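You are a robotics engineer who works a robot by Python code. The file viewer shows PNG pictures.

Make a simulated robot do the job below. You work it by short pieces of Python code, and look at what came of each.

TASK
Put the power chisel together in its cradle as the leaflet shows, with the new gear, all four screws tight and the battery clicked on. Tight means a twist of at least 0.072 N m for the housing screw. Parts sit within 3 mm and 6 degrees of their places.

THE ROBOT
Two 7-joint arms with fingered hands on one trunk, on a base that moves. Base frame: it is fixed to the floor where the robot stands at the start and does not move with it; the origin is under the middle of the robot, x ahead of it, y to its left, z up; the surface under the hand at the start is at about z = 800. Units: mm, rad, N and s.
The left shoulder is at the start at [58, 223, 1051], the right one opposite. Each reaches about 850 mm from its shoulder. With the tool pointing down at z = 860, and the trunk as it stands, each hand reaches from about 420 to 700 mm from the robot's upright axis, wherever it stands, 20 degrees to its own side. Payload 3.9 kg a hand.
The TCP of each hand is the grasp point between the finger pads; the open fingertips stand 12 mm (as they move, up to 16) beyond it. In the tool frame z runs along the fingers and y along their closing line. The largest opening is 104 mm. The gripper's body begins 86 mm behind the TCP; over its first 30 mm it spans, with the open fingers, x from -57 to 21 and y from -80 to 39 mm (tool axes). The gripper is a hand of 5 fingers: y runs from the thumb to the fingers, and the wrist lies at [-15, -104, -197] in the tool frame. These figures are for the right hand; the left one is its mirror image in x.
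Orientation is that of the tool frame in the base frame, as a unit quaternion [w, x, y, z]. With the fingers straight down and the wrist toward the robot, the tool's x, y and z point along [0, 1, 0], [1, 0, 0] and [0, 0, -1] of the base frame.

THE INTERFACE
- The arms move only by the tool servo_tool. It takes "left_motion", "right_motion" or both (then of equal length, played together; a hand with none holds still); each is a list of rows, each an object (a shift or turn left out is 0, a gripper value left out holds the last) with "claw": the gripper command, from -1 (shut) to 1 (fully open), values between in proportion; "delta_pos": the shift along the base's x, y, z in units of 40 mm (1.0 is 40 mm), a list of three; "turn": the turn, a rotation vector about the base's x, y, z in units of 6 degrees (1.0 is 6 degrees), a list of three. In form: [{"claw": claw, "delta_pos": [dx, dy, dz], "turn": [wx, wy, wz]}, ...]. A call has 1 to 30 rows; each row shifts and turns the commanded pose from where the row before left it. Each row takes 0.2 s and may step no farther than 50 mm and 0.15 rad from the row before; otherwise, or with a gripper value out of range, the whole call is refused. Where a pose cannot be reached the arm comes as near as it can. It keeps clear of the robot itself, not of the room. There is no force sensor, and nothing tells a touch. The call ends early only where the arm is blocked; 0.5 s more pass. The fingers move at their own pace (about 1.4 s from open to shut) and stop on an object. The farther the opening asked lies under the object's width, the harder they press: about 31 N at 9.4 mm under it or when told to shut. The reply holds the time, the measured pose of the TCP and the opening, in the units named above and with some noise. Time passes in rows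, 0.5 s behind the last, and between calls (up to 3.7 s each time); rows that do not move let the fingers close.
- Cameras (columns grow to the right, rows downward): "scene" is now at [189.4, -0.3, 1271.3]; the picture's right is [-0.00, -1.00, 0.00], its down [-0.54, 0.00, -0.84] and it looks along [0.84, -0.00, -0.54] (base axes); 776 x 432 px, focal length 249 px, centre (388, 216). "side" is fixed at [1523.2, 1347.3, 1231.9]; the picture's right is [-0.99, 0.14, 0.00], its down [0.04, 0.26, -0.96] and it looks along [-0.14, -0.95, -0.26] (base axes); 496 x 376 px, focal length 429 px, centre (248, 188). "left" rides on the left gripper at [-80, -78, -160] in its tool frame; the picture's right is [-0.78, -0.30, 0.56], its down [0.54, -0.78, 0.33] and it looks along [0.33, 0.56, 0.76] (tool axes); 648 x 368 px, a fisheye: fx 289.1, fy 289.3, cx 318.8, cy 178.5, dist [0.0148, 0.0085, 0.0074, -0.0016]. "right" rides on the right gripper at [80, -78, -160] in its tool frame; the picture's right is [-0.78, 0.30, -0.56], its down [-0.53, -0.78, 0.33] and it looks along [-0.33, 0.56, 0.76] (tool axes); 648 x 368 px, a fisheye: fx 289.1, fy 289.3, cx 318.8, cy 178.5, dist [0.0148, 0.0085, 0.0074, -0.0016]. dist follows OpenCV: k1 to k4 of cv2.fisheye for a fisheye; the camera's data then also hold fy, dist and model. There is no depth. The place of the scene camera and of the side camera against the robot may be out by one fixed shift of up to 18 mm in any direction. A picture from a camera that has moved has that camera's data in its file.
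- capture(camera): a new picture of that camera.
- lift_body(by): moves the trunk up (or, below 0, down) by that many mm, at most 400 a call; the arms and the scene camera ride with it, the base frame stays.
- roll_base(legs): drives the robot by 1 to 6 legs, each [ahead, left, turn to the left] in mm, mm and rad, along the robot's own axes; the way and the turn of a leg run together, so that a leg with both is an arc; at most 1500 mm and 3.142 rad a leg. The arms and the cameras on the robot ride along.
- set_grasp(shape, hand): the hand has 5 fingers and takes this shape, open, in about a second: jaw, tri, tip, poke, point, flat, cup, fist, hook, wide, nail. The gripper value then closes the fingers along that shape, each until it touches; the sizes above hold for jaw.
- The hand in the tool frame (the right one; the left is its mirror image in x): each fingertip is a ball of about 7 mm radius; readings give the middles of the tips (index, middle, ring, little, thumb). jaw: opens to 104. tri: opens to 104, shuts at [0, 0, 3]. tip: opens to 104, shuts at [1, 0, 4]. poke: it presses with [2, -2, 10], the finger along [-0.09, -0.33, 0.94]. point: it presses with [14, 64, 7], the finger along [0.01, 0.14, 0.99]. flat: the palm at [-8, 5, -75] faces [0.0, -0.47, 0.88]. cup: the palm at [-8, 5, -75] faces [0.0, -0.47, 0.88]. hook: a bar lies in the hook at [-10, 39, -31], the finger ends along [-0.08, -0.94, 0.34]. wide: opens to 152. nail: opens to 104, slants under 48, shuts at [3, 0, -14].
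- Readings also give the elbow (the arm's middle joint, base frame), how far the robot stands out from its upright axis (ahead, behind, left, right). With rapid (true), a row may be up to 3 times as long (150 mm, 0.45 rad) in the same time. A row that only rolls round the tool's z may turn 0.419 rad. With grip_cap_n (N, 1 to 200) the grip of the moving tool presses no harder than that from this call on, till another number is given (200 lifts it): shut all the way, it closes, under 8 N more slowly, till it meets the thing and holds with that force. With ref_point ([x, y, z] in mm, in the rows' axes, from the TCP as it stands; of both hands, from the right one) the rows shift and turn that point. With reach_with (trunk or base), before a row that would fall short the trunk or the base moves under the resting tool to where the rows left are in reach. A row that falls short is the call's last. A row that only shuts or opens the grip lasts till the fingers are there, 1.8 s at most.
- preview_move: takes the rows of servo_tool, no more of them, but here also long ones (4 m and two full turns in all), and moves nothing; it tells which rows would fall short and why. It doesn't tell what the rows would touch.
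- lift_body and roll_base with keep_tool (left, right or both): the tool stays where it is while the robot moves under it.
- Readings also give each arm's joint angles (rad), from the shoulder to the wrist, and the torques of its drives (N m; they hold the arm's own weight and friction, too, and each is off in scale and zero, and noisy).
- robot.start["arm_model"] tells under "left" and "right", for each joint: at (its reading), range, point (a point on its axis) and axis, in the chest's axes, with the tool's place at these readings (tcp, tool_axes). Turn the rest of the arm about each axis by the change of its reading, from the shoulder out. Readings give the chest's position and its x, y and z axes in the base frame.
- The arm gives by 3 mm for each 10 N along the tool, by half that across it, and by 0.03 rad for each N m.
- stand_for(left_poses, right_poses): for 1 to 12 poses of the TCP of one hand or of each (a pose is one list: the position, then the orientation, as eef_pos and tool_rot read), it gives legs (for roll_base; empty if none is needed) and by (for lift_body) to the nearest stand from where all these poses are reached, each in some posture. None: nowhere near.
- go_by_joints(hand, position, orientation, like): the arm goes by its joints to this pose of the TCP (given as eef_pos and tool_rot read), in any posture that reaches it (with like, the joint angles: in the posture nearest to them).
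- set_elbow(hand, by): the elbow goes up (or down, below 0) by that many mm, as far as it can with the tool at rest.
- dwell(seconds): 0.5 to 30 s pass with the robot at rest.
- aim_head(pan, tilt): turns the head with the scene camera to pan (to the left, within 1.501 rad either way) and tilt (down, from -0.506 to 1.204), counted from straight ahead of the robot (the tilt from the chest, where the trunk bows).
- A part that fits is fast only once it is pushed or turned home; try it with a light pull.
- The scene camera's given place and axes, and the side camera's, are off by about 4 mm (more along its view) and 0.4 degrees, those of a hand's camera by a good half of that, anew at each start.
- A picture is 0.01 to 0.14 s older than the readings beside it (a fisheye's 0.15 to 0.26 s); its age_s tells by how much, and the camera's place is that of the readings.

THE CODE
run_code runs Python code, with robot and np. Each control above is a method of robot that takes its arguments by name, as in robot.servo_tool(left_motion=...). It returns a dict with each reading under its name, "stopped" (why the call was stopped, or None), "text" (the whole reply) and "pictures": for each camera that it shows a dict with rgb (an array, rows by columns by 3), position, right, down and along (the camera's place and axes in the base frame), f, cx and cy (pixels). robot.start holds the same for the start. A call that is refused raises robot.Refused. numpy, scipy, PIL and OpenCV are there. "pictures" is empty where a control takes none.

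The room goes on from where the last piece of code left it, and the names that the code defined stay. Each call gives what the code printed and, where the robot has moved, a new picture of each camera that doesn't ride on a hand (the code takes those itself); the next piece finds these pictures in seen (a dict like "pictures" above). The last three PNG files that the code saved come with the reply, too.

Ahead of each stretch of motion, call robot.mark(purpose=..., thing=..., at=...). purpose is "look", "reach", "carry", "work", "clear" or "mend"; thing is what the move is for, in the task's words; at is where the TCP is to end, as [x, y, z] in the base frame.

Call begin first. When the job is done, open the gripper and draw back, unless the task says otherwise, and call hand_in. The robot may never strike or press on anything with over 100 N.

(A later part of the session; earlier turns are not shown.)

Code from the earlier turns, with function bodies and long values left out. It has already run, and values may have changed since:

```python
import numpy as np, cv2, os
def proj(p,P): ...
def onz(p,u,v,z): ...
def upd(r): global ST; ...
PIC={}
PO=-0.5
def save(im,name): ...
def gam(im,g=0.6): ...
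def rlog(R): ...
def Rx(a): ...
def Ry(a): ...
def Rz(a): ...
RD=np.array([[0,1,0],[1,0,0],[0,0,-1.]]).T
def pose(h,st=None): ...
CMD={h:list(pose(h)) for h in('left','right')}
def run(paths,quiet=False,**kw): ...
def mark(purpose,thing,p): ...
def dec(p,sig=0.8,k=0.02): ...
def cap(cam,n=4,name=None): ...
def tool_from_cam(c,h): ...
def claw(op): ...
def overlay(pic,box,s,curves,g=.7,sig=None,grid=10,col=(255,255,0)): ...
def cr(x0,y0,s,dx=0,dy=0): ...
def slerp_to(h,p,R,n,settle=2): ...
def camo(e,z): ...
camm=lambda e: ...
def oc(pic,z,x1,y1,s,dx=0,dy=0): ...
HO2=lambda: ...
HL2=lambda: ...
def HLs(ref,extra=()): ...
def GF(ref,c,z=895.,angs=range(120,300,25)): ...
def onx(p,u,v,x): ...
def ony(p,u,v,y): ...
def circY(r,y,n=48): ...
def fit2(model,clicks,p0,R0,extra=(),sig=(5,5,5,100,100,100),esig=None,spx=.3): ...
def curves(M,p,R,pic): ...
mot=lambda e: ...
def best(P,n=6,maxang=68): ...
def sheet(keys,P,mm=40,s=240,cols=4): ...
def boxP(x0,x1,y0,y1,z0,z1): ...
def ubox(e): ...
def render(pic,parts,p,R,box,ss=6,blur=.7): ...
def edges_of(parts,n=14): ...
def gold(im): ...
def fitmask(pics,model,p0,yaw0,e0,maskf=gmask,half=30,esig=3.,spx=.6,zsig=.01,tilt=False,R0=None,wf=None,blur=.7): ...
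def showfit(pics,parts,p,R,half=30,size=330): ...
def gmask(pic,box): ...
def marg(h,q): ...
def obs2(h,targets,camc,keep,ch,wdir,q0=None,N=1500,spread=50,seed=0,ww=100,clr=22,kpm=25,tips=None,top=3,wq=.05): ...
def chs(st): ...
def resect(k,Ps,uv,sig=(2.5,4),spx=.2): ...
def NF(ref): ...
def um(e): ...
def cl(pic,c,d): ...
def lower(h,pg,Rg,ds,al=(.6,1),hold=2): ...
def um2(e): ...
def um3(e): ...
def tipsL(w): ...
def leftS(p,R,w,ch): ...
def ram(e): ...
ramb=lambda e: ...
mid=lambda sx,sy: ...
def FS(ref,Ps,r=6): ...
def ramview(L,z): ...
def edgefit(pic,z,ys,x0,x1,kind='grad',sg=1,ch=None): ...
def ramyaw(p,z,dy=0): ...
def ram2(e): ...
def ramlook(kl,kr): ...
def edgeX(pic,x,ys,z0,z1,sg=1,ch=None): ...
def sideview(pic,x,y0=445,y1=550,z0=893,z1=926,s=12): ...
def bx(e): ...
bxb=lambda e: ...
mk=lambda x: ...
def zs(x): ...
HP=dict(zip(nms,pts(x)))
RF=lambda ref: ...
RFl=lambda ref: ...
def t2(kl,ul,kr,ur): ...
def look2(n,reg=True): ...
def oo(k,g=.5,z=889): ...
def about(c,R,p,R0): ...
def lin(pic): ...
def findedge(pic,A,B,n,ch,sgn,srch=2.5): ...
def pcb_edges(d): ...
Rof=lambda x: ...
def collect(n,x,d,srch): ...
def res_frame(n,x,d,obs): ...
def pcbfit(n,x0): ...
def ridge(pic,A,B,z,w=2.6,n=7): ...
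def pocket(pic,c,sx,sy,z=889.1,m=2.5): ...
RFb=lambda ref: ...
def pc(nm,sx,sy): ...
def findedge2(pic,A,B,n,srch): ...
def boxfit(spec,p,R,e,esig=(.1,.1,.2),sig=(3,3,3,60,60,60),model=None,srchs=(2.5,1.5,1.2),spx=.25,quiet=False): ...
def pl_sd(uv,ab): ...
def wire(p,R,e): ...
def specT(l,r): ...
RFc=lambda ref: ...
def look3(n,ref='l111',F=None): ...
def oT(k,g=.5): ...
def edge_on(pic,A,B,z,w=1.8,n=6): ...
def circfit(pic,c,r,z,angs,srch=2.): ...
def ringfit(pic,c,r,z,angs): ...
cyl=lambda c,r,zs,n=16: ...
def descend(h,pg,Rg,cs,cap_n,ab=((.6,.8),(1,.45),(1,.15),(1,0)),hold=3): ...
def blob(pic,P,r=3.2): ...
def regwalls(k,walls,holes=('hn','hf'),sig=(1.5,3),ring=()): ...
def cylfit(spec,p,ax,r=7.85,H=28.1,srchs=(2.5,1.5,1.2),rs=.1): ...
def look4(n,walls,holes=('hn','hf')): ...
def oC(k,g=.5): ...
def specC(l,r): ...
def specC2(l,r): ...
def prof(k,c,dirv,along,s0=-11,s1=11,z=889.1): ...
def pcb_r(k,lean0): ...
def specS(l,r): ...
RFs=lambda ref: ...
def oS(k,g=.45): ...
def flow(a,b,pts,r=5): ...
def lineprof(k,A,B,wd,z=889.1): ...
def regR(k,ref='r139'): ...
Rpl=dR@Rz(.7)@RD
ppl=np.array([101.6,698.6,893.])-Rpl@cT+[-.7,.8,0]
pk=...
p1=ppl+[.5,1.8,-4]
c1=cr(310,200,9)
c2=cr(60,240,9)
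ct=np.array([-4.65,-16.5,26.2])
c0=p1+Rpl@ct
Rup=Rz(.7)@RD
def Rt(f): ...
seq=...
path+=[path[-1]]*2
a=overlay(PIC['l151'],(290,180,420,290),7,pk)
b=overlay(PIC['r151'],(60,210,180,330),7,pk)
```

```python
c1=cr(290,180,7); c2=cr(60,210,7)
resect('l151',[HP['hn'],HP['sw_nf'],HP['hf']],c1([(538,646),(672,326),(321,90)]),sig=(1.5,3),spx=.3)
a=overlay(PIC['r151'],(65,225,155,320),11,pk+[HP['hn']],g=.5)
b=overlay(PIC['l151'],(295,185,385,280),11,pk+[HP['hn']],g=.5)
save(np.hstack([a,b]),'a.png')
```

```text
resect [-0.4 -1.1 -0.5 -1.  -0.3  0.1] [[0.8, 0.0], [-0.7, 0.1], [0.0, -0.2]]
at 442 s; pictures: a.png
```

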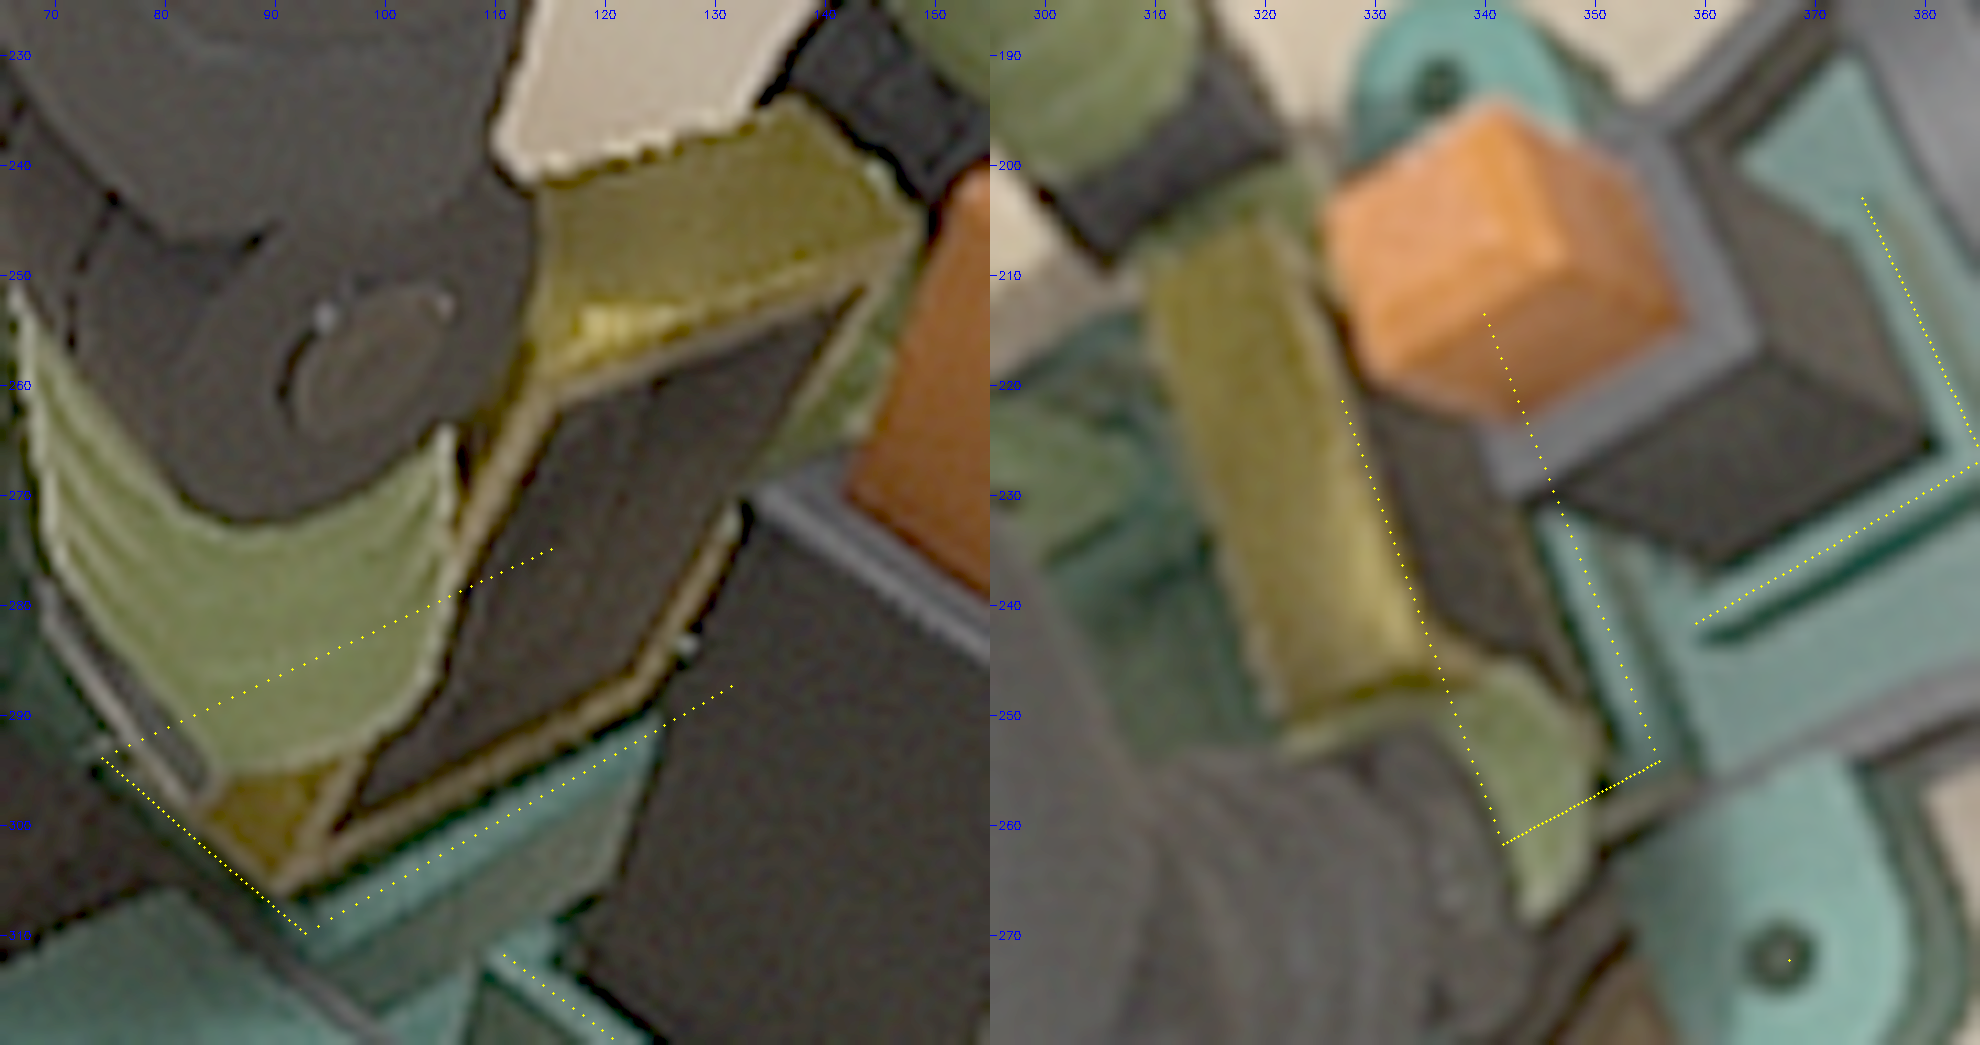

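```python
c2=cr(65,225,11); c1=cr(295,185,11,990)
L_,R_=PIC['l151'],PIC['r151']
print('tff',t2('l151',c1([(1268,222)])[0],'r151',c2([(925,232)])[0]))
print('tfr',t2('l151',c1([(1143,262)])[0],'r151',c2([(793,92)])[0]))
cl_=[(R_,'tff',c2([(925,232)])),(R_,'tfr',c2([(793,92)])),(R_,'bnf',c2([(283,893)])),(R_,'BF',c2([(400,838),(600,730)])),(R_,'vff',c2([(690,625),(800,420)])),(R_,'Tr',c2([(560,180),(730,135)])),(R_,'TF',c2([(600,358),(800,278)])),
 (L_,'Tr',c1([(1155,320),(1250,640)])),(L_,'TF',c1([(1300,320),(1400,620)])),(L_,'Tf',c1([(1180,250),(1240,228)]))]
pf,Rf,ef=fit2(bx,cl_,np.array([115.6,703,887.]),np.eye(3),extra=[30.1,9.3,30.2],esig=[.2,.2,.2])
M=bx(ef)
for k in('bnf','bnr','bff','bfr','tnf','tfr'): print(k,pf+Rf@M[k])
```

```text
tff (array([129.4, 695. , 917.9]), [array([ 0.3, -0.2]), array([-0.3, -0.3])])
tfr (array([131.1, 704. , 918.7]), [array([-0.6,  0.5]), array([0.7, 0.7])])
fit [117.44, 704.19, 887.17] turn [ 7.6 -1.6 -0.4] extra [29.25, 8.73, 30.12] sd [0.93, 0.33, 0.45] [0.4 1.8 1.2] rms [0.24, 1.0, 0.53, 0.42, 1.12, 0.64, 0.19, 0.43, 0.49, 0.61]
bnf [102.8 700.  886.2]
bnr [102.8 708.6 887.4]
bff [132.  699.7 887. ]
bfr [132.1 708.4 888.1]
tnf [102. 696. 916.]
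tfr [131.3 704.4 918. ]
at 442 s; pictures: none, as the robot has not moved
```

```python
for k in('l149','l150','l151'):
    p,R=tool_from_cam(PIC[k],'left'); print(k,p,np.degrees(rlog(R@RD.T)))
ps=[]
for i in range(12):
    upd(robot.capture(camera='scene')); ps.append(pose('left')[0])
print(np.mean(ps,0),np.std(ps,0),np.mean(ps,0)-CMD['left'][0])
```

```text
l149 [116.4 700.8 919.4] [ 6.6 -3.4  0.6]
l150 [117.9 702.5 915.6] [ 6.6 -3.5  0.6]
l151 [119.3 706.  905. ] [ 0.3 -0.2  0.7]
[117.9 705.4 905.3] [0. 0. 0.] [ 1.1  0.  -0.4]
at 442 s; pictures: none, as the robot has not moved
```

```python
pA,RA=CMD['left'][0].copy(),CMD['left'][1].copy()
mark('mend','filter',pA+[-1,-3,1.2])
path=[(pA+[0,0,1.3],RA,-1),(pA+[-.5,-1.5,1.3],RA,-1),(pA+[-1,-3,1.3],RA,-1)]; path+=[path[-1]]*2
run({'left':path},grip_cap_n=15)
cap('left',4,'l152'); cap('right',4,'r152'); regR('r152','r151')
a=overlay(PIC['r152'],(65,225,155,320),11,pk+[HP['hn']],g=.5)
b=overlay(PIC['l152'],(295,185,385,280),11,pk+[HP['hn']],g=.5)
save(np.hstack([a,b]),'a.png')
```

```text
left at [115.6 703.1 906.8] rot [ 0.4 -0.3  0.6] err [-0.2  0.8 -0.2] [0.37, -0.29, -0.08] open 20.4 q [  94.   23. -115.  117.   59.  -98.  143.] elbow [ 211.  914. 1218.] t 442.9
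localize 8 of 11 med 0.12 max 0.73 shift [-0.1  0.2  0.3] mrad [ 0.1 -0.1  0.5]
at 443 s; pictures: scene, side, a.png
```

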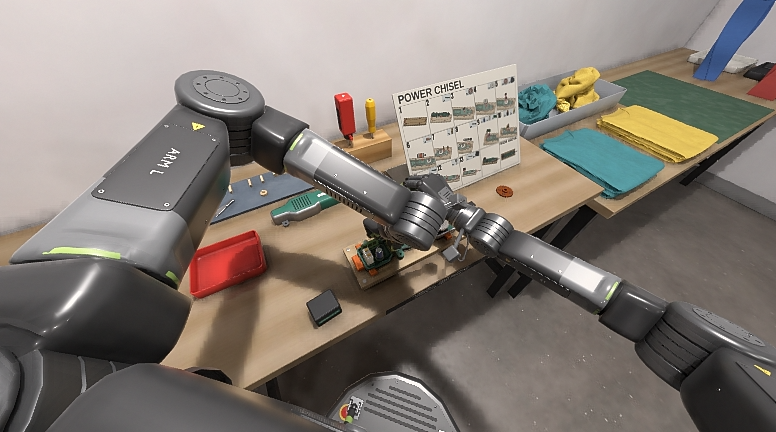

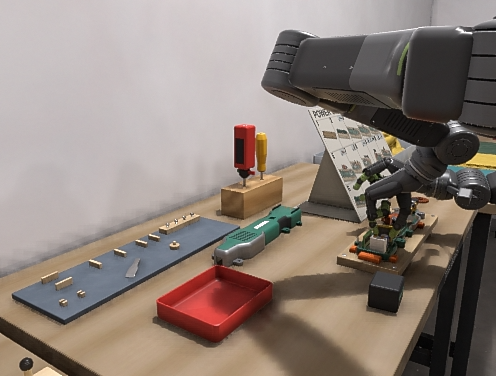

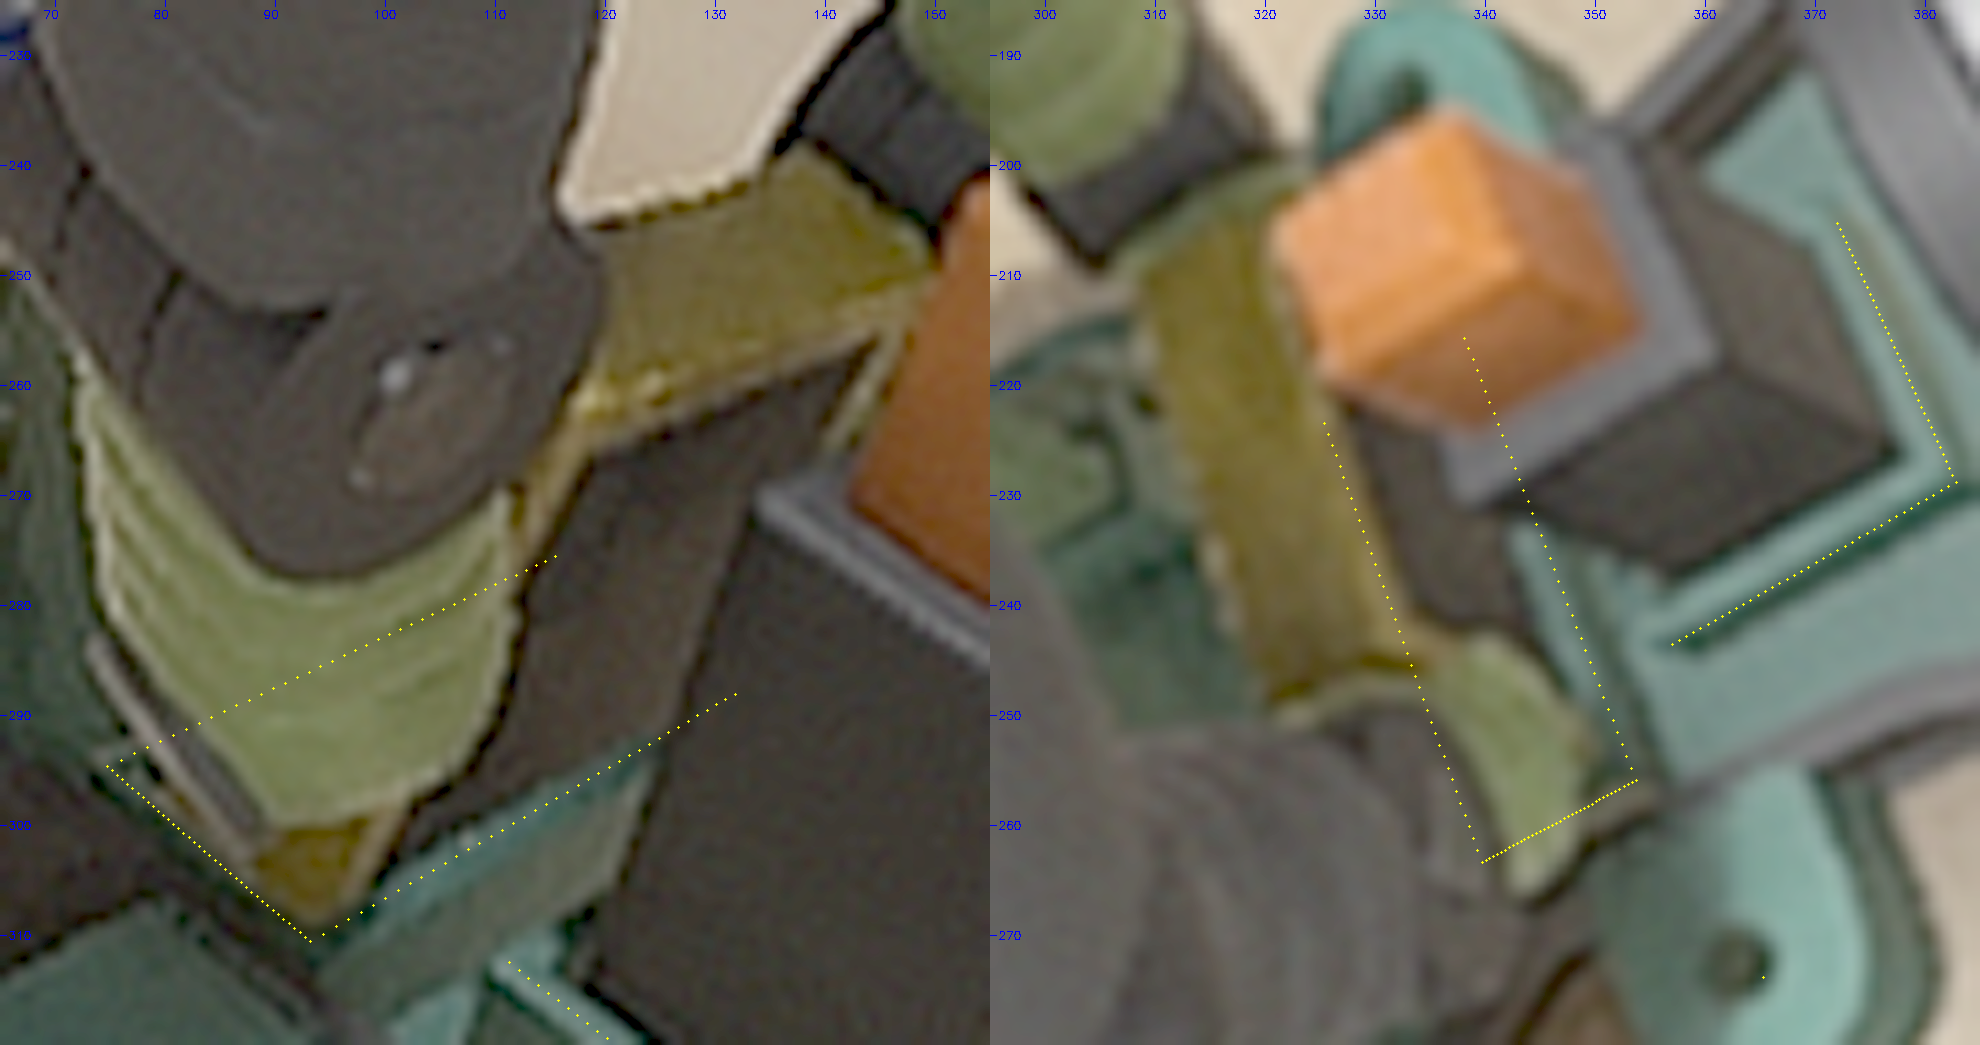

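```python
c2=cr(65,225,11); c1=cr(295,185,11,990)
resect('l152',[HP['hn'],HP['sw_nf'],HP['hf']],c1([(1737,968),(1935,478),(1405,90)]),sig=(1.5,3),spx=.3)
L_,R_=PIC['l152'],PIC['r152']
print('tfr',t2('l152',c1([(1130,268)])[0],'r152',c2([(812,140)])[0]))
cl_=[(R_,'tfr',c2([(812,140)])),(R_,'vff',c2([(850,410),(895,340)])),(R_,'Tr',c2([(600,228),(740,185)])),(R_,'TF',c2([(620,410),(850,318)])),(R_,'vnf',c2([(345,880),(375,820),(545,455)])),
 (L_,'Tr',c1([(1145,330),(1240,640)])),(L_,'TF',c1([(1315,400),(1385,610)])),(L_,'Tf',c1([(1170,250),(1240,222)]))]
pf,Rf,ef=fit2(bx,cl_,np.array([115.6,702.5,884.]),Rx(5),extra=[30.1,9.3,30.2],esig=[.2,.2,.2],sig=(.5,1,5,100,30,20))
M=bx(ef)
for k in('bnf','bnr','bff','bfr','tnf','tfr'): print(k,pf+Rf@M[k])
print(tool_from_cam(L_,'left')[0])
```

```text
resect [-0.5 -0.8 -1.  -1.   0.2  5.5] [[0.2, 0.0], [0.0, -0.5], [-0.2, 0.7]]
tfr (array([131.3, 702.7, 917.4]), [array([-0.5,  0.3]), array([0.5, 0.6])])
fit [116.34, 702.01, 886.07] turn [1.5 0.  1.2] extra [30.01, 8.59, 30.21] sd [0.45, 0.28, 0.46] [0.5 0.8 0.4] rms [1.12, 0.77, 0.54, 0.36, 0.17, 0.49, 0.35, 0.48]
bnf [101.4 697.4 885.6]
bnr [101.2 706.  886.6]
bff [131.4 698.1 885.6]
bfr [131.3 706.6 886.6]
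tnf [101.5 694.  915.6]
tfr [131.3 703.1 916.6]
[118.2 702.8 905.4]
at 443 s; pictures: none, as the robot has not moved
```

```python
pB=CMD['left'][0].copy()
mark('carry','filter',pB+[0,2.6,-4])
path=[(pB+[0,1.6,-.8],RA,-1),(pB+[0,2.6,-2.4],RA,-1),(pB+[0,2.8,-4.2],RA,-1)]; path+=[path[-1]]*2
run({'left':path})
cap('left',4,'l153'); cap('right',4,'r153'); regR('r153','r152')
a=overlay(PIC['r153'],(65,225,155,320),11,pk+[HP['hn']],g=.5)
b=overlay(PIC['l153'],(295,185,385,280),11,pk+[HP['hn']],g=.5)
save(np.hstack([a,b]),'a.png')
```

```text
left at [116.2 705.5 902.9] rot [ 0.3 -0.2  0.6] err [0.4 0.3 0.1] [0.27, -0.24, -0.08] open 20.2 q [  93.   24. -115.  117.   58.  -98.  144.] elbow [ 209.  909. 1217.] t 444.1
localize 8 of 11 med 0.07 max 0.84 shift [ 0.1 -0.2 -0. ] mrad [ 0.4 -0.5 -0.1]
at 444 s; pictures: scene, side, a.png
```

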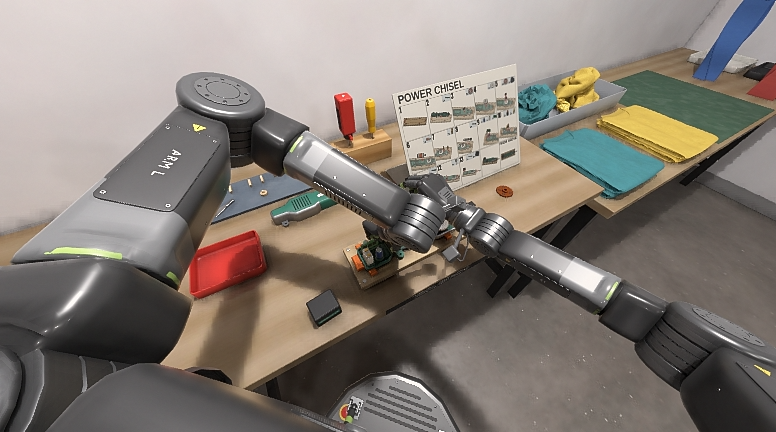

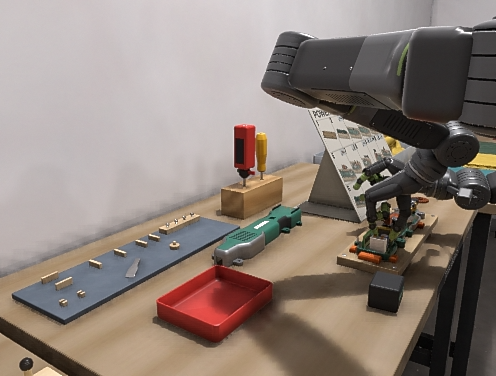

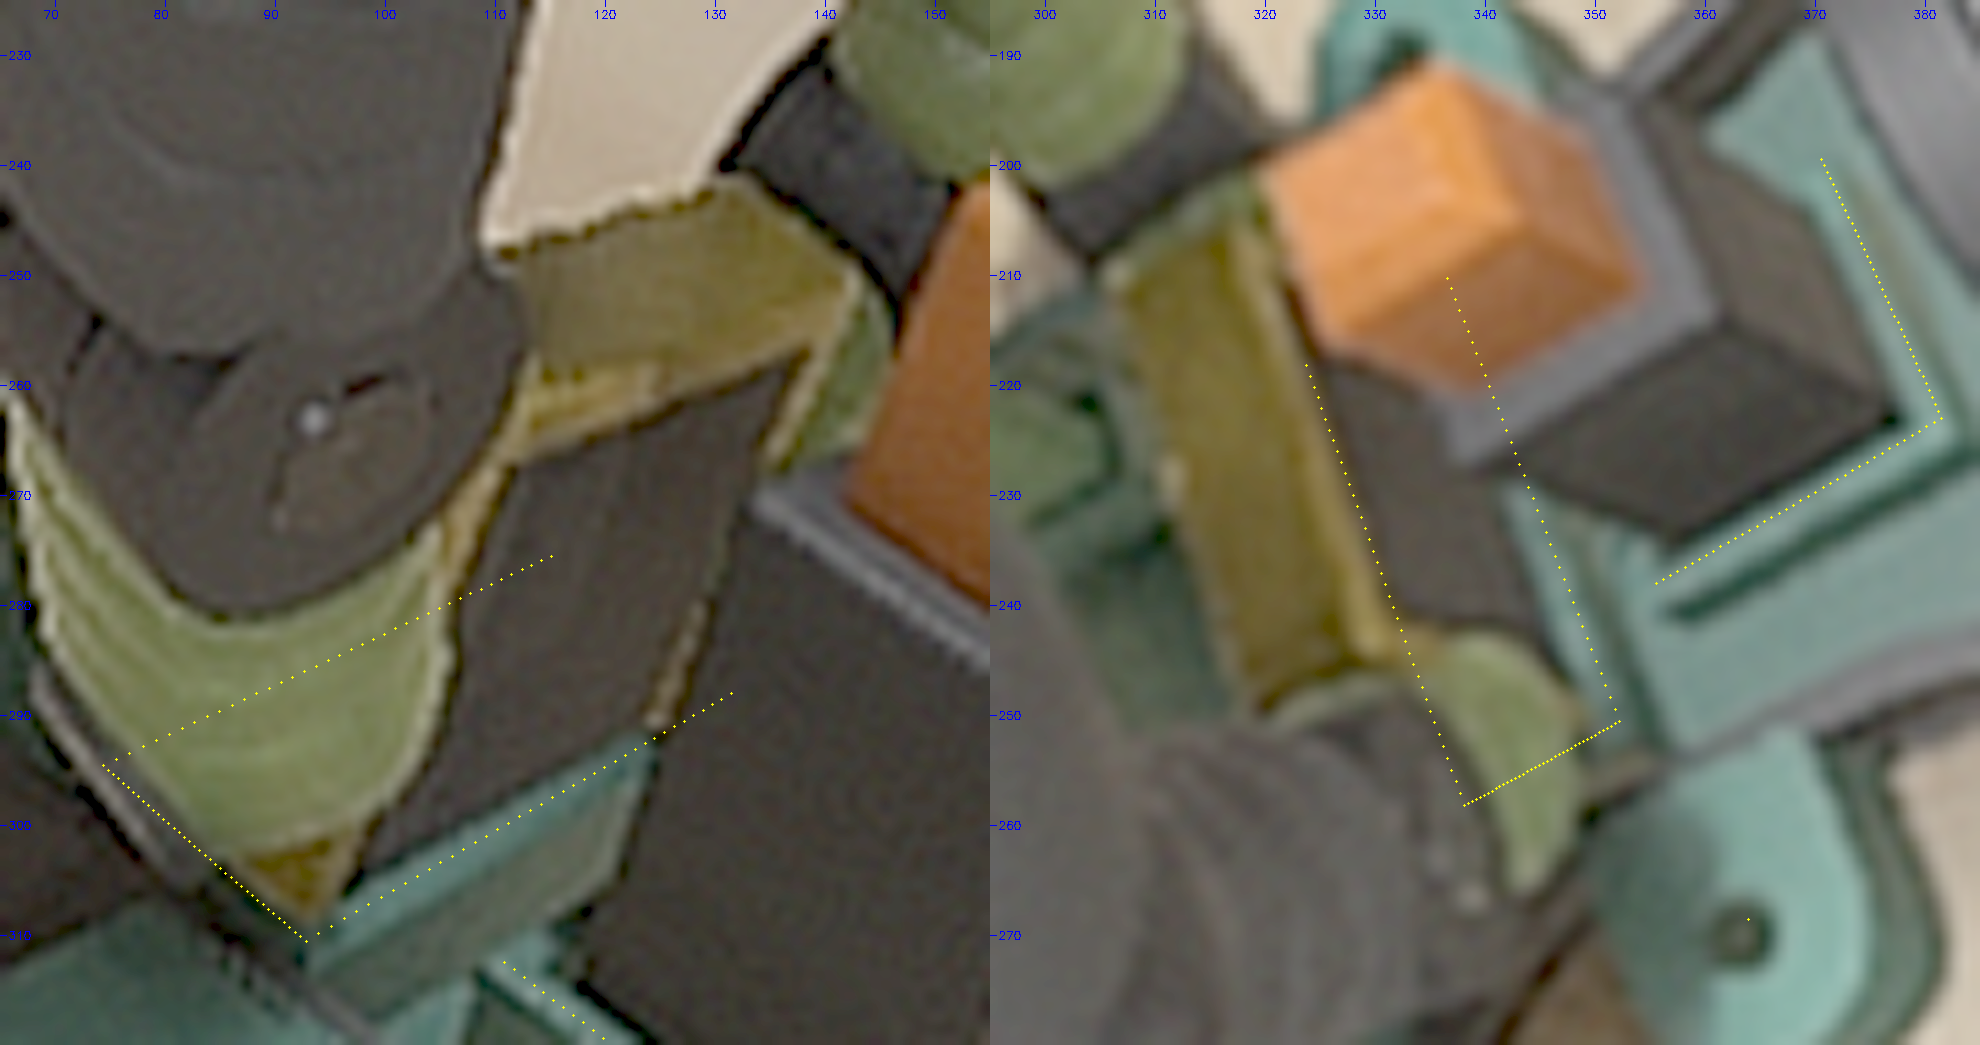

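```python
pC=CMD['left'][0].copy()
mark('clear','filter',pC+[0,0,4])
path=[(pC+[0,0,.5],RA,claw(40)),(pC+[0,0,2],RA,claw(42)),(pC+[0,0,4],RA,claw(42)),(pC+[0,0,4],RA,claw(42))]
run({'left':path},grip_cap_n=40)
cap('left',4,'l154'); cap('right',4,'r154'); regR('r154','r153')
def wbox(c,e,R=np.eye(3)):
    M=bx(e); E=[('tnf','tff'),('tff','tfr'),('tfr','tnr'),('tnr','tnf'),('tnf','bnf'),('tff','bff'),('tnr','bnr')]
    return [np.linspace(c+R@M[a],c+R@M[b],25) for a,b in E]
fb=wbox(np.array([115.8,702.3,881]),[30.1,9,30.2],Rz(.7))
a=overlay(PIC['r154'],(65,225,155,320),11,fb+[HP['hn']],g=.5)
b=overlay(PIC['l154'],(295,185,385,280),11,fb+[HP['hn']],g=.5)
save(np.hstack([a,b]),'a.png')
```

```text
left at [117.1 703.9 907.2] rot [ 0.4 -0.3  0.6] err [ 1.2 -1.2  0.4] [0.37, -0.29, -0.08] open 44.3 q [  94.   24. -114.  117.   59.  -98.  144.] elbow [ 210.  911. 1219.] t 446.1
localize 6 of 11 med 0.1 max 0.19 shift [-0.   0.2  0.1] mrad [-0.2  0.1  0. ]
at 446 s; pictures: scene, side, a.png
```

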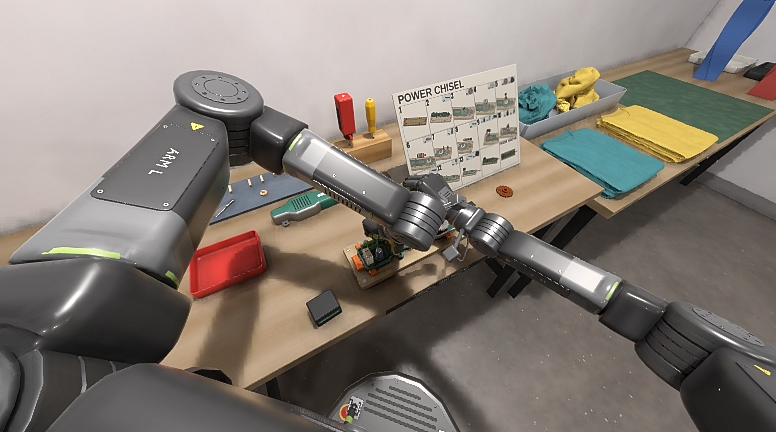

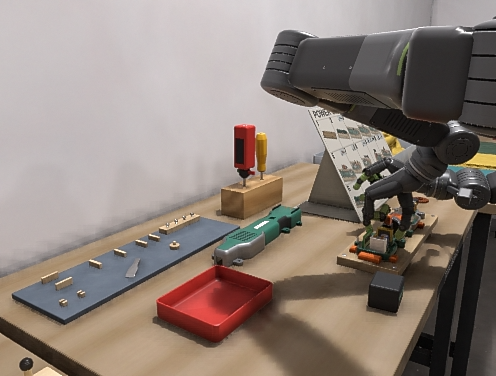

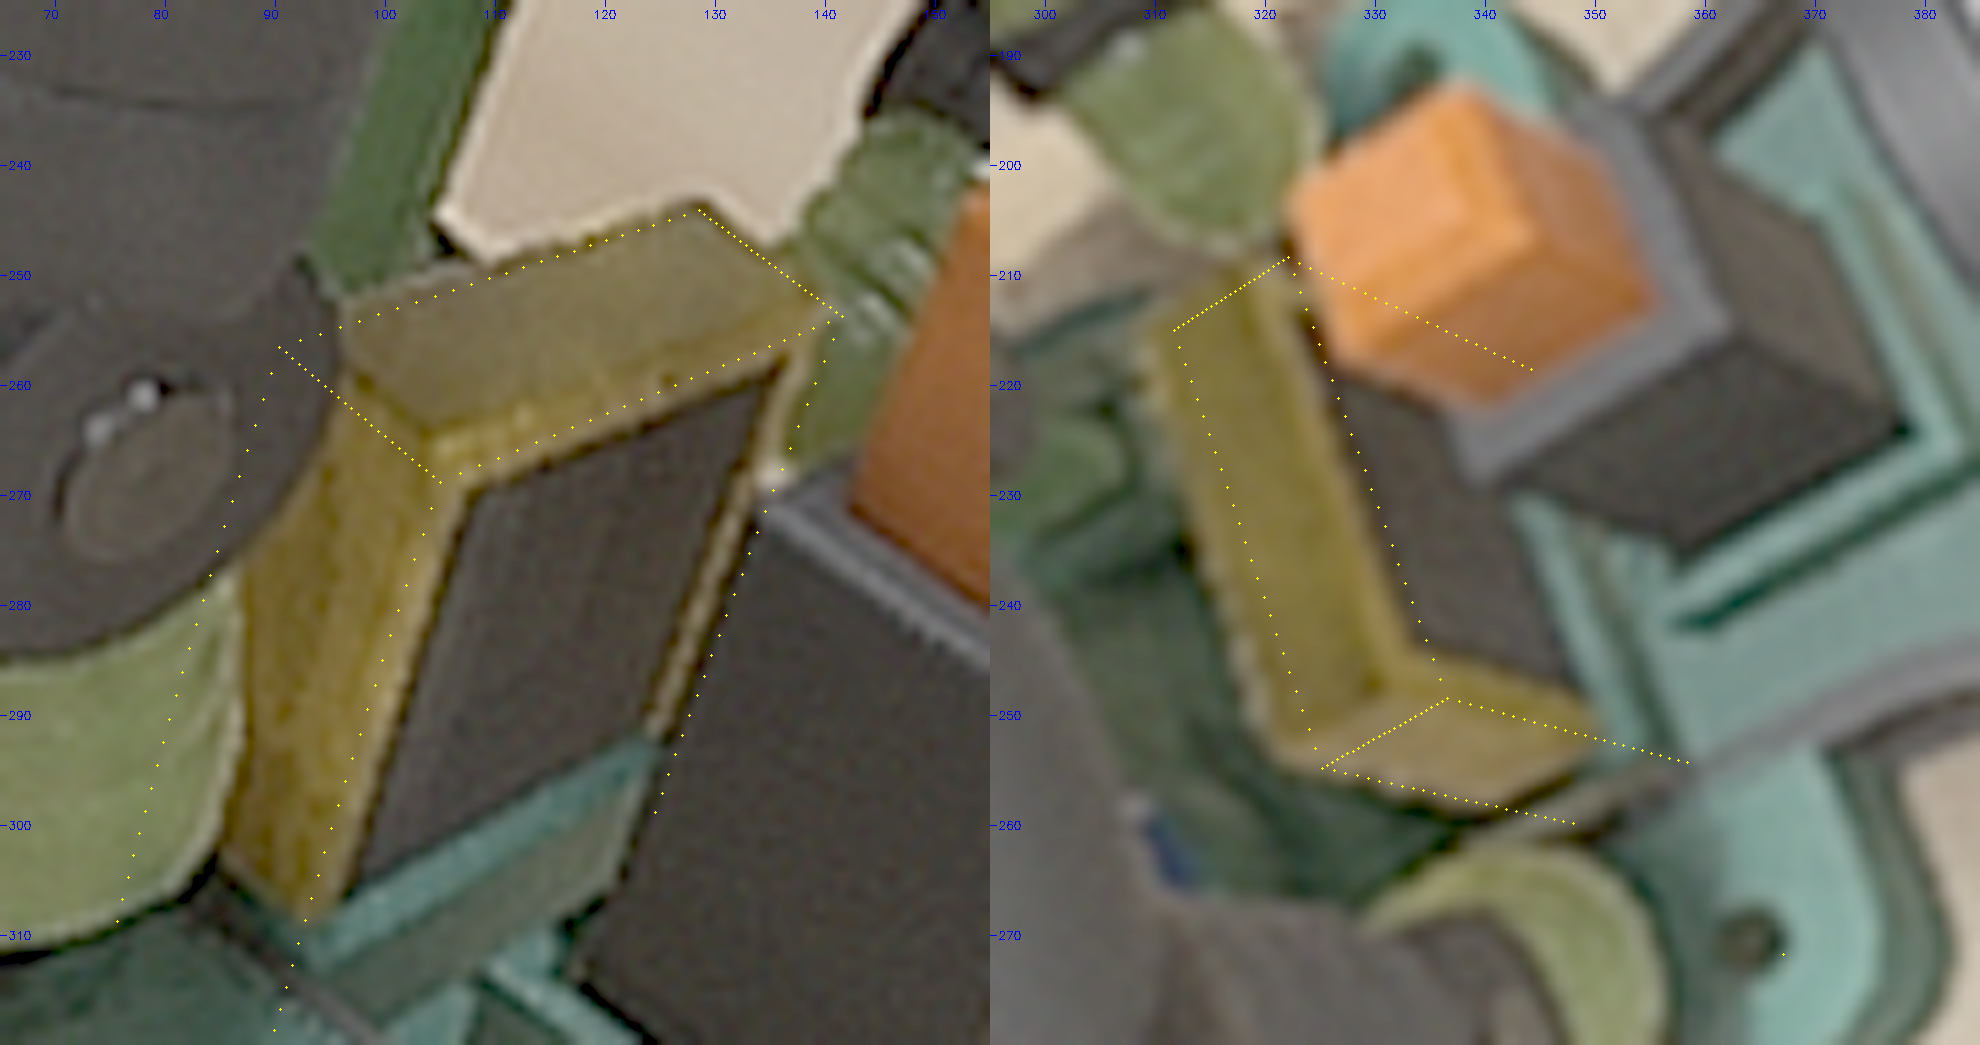

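```python
for P in ([362,660,890],[362,790,890],[362,920,890]):
    print(best(np.array(P,float),12))
print([k for k in PIC if k[0] in 'sd'])
```

```text
[(np.float64(0.61), 'l109'), (np.float64(0.69), 'l108'), (np.float64(0.69), 'l110'), (np.float64(0.85), 'l134'), (np.float64(0.87), 'l118'), (np.float64(0.88), 'l117'), (np.float64(0.9), 'l135'), (np.float64(0.92), 'l119'), (np.float64(0.94), 'l132'), (np.float64(0.96), 'l133'), (np.float64(1.15), 'l45'), (np.float64(1.2), 'l46')]
[(np.float64(0.59), 'l20'), (np.float64(0.61), 'l118'), (np.float64(0.63), 'l19'), (np.float64(0.67), 'l117'), (np.float64(0.68), 'l108'), (np.float64(0.68), 'l110'), (np.float64(0.68), 'l119'), (np.float64(0.68), 'l21'), (np.float64(0.88), 'l9'), (np.float64(0.92), 'l134'), (np.float64(0.97), 'l132'), (np.float64(0.97), 'l135')]
[(np.float64(0.52), 'l20'), (np.float64(0.56), 'l19'), (np.float64(0.62), 'l21'), (np.float64(0.9), 'l63'), (np.float64(0.93), 'l64'), (np.float64(1.09), 'l45'), (np.float64(1.15), 'l148'), (np.float64(1.16), 'l146'), (np.float64(1.17), 'l134'), (np.float64(1.18), 'l132'), (np.float64(1.21), 'l135'), (np.float64(1.25), 'l133')]
['s1', 's0', 'd1', 's2', 's3', 's4', 'd2', 's5', 's6', 's7', 'd3', 's8', 'd4', 'd5', 's9', 'd6', 'd7', 'd8', 'd9', 's10', 'd10', 's11', 'd11', 's12', 'd12', 's13', 'd13', 'd14']
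at 446 s; pictures: none, as the robot has not moved
```

```python
ks=['l109','l108','l134','l118','l117','l135','l119','l132','l45','l63','l64','l148']
ims=[]
for k in ks:
    im=gam(PIC[k]['rgb'].copy(),.8); cv2.putText(im,k,(5,20),0,.7,(255,0,0),2); ims.append(im)
save(np.vstack([np.hstack(ims[i:i+3]) for i in range(0,12,3)]),'a.png')
```

```text
at 446 s; pictures: a.png
```

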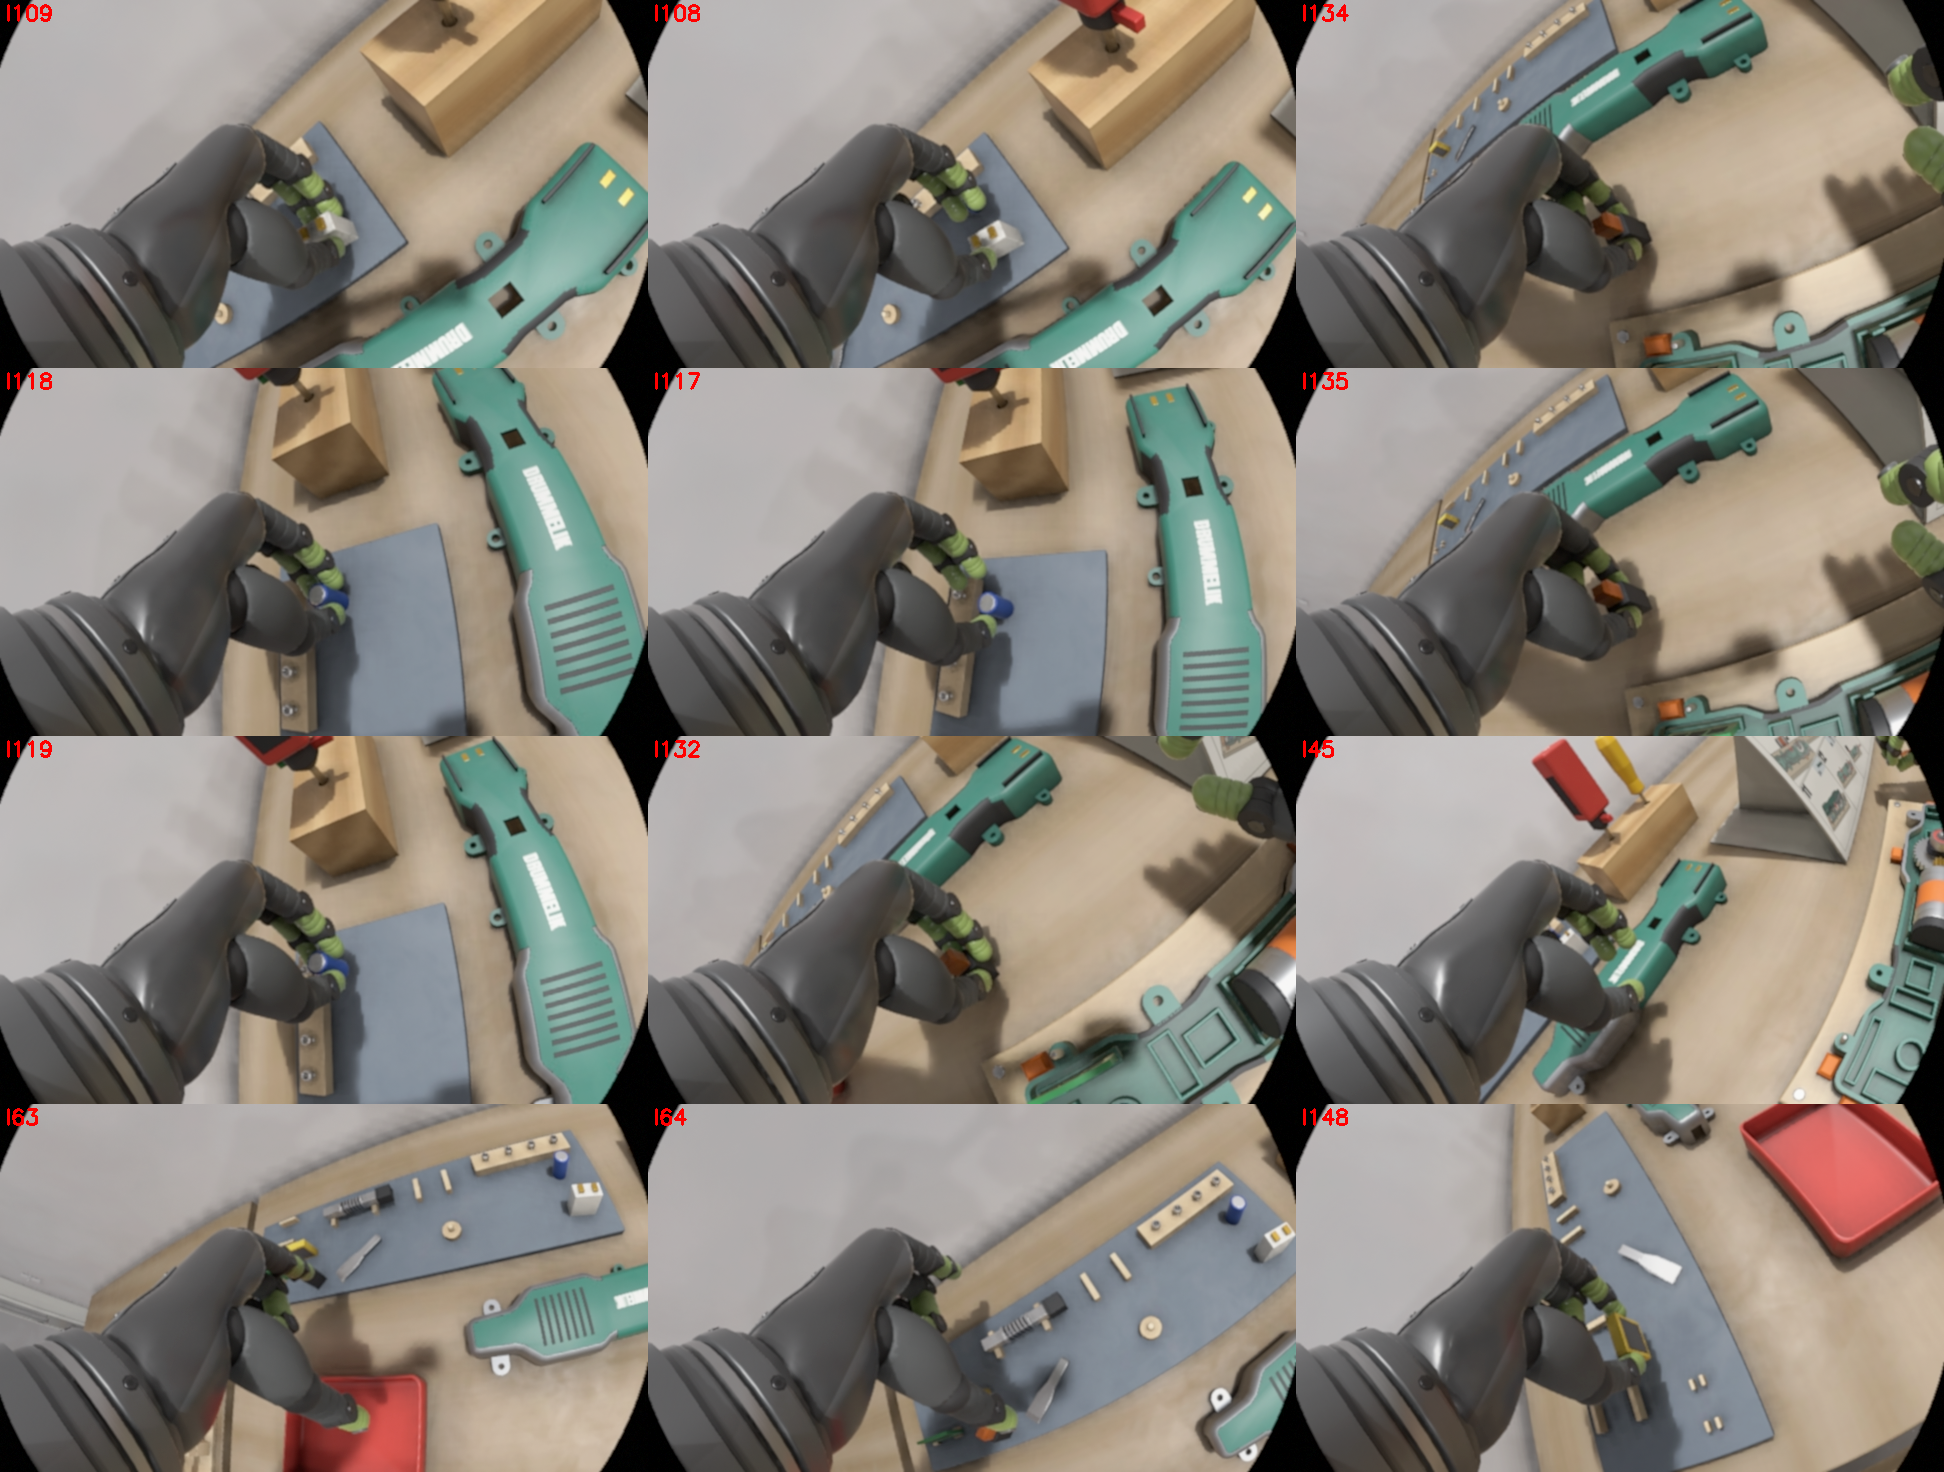

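```python
for P in ([240,480,915],[240,400,915],[240,320,915],[240,240,915]):
    print(P,[(float(a),b) for a,b in best(np.array(P,float),10)])
```

```text
[240, 480, 915] [(0.83, 'r66'), (0.83, 'r82'), (0.84, 'r67'), (0.84, 'r68'), (0.84, 'r69'), (0.84, 'r70'), (0.84, 'r71'), (0.84, 'r72'), (0.84, 'r73'), (0.84, 'r74')]
[240, 400, 915] [(0.86, 'r66'), (0.87, 'r67'), (0.87, 'r68'), (0.87, 'r69'), (0.87, 'r70'), (0.87, 'r71'), (0.87, 'r72'), (0.87, 'r73'), (0.87, 'r74'), (0.87, 'r75')]
[240, 320, 915] [(0.62, 'r59'), (0.93, 'r45'), (0.98, 'l76'), (0.98, 'r66'), (0.98, 'r81'), (0.98, 'r82'), (0.99, 'r67'), (0.99, 'r68'), (0.99, 'r69'), (0.99, 'r70')]
[240, 240, 915] [(0.67, 'r2'), (0.72, 'r60'), (0.76, 'r59'), (0.88, 'r46'), (1.01, 'r45'), (1.15, 'r66'), (1.16, 'r67'), (1.16, 'r68'), (1.16, 'r69'), (1.16, 'r70')]
at 446 s; pictures: none, as the robot has not moved
```

```python
def leaf(k,y0=143,y1=565,t0=0,t1=310,s=4):
    p=dec(PIC[k],.8); A=np.array([208,0,862.]); d=np.array([152,0,266.]); d/=np.linalg.norm(d)
    ys=y1-(np.arange(int((y1-y0)*s))+.5)/s; ts=t1-(np.arange(int((t1-t0)*s))+.5)/s; T,Y=np.meshgrid(ts,ys,indexing='ij')
    P=A+T[...,None]*d; P[...,1]=Y
    uv=proj(p,P).astype(np.float32)+PO
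    return cv2.remap(p['rgb'],uv[...,0],uv[...,1],cv2.INTER_CUBIC)
ims=[]
for k in('r66','r59','r45','r46'):
    im=leaf(k,t1=130,s=4.5); cv2.putText(im,k,(5,20),0,.7,(255,0,0),2); ims.append(im)
save(np.vstack(ims[:2]),'a.png'); save(np.vstack(ims[2:]),'b.png')
```

```text
at 446 s; pictures: a.png, b.png
```

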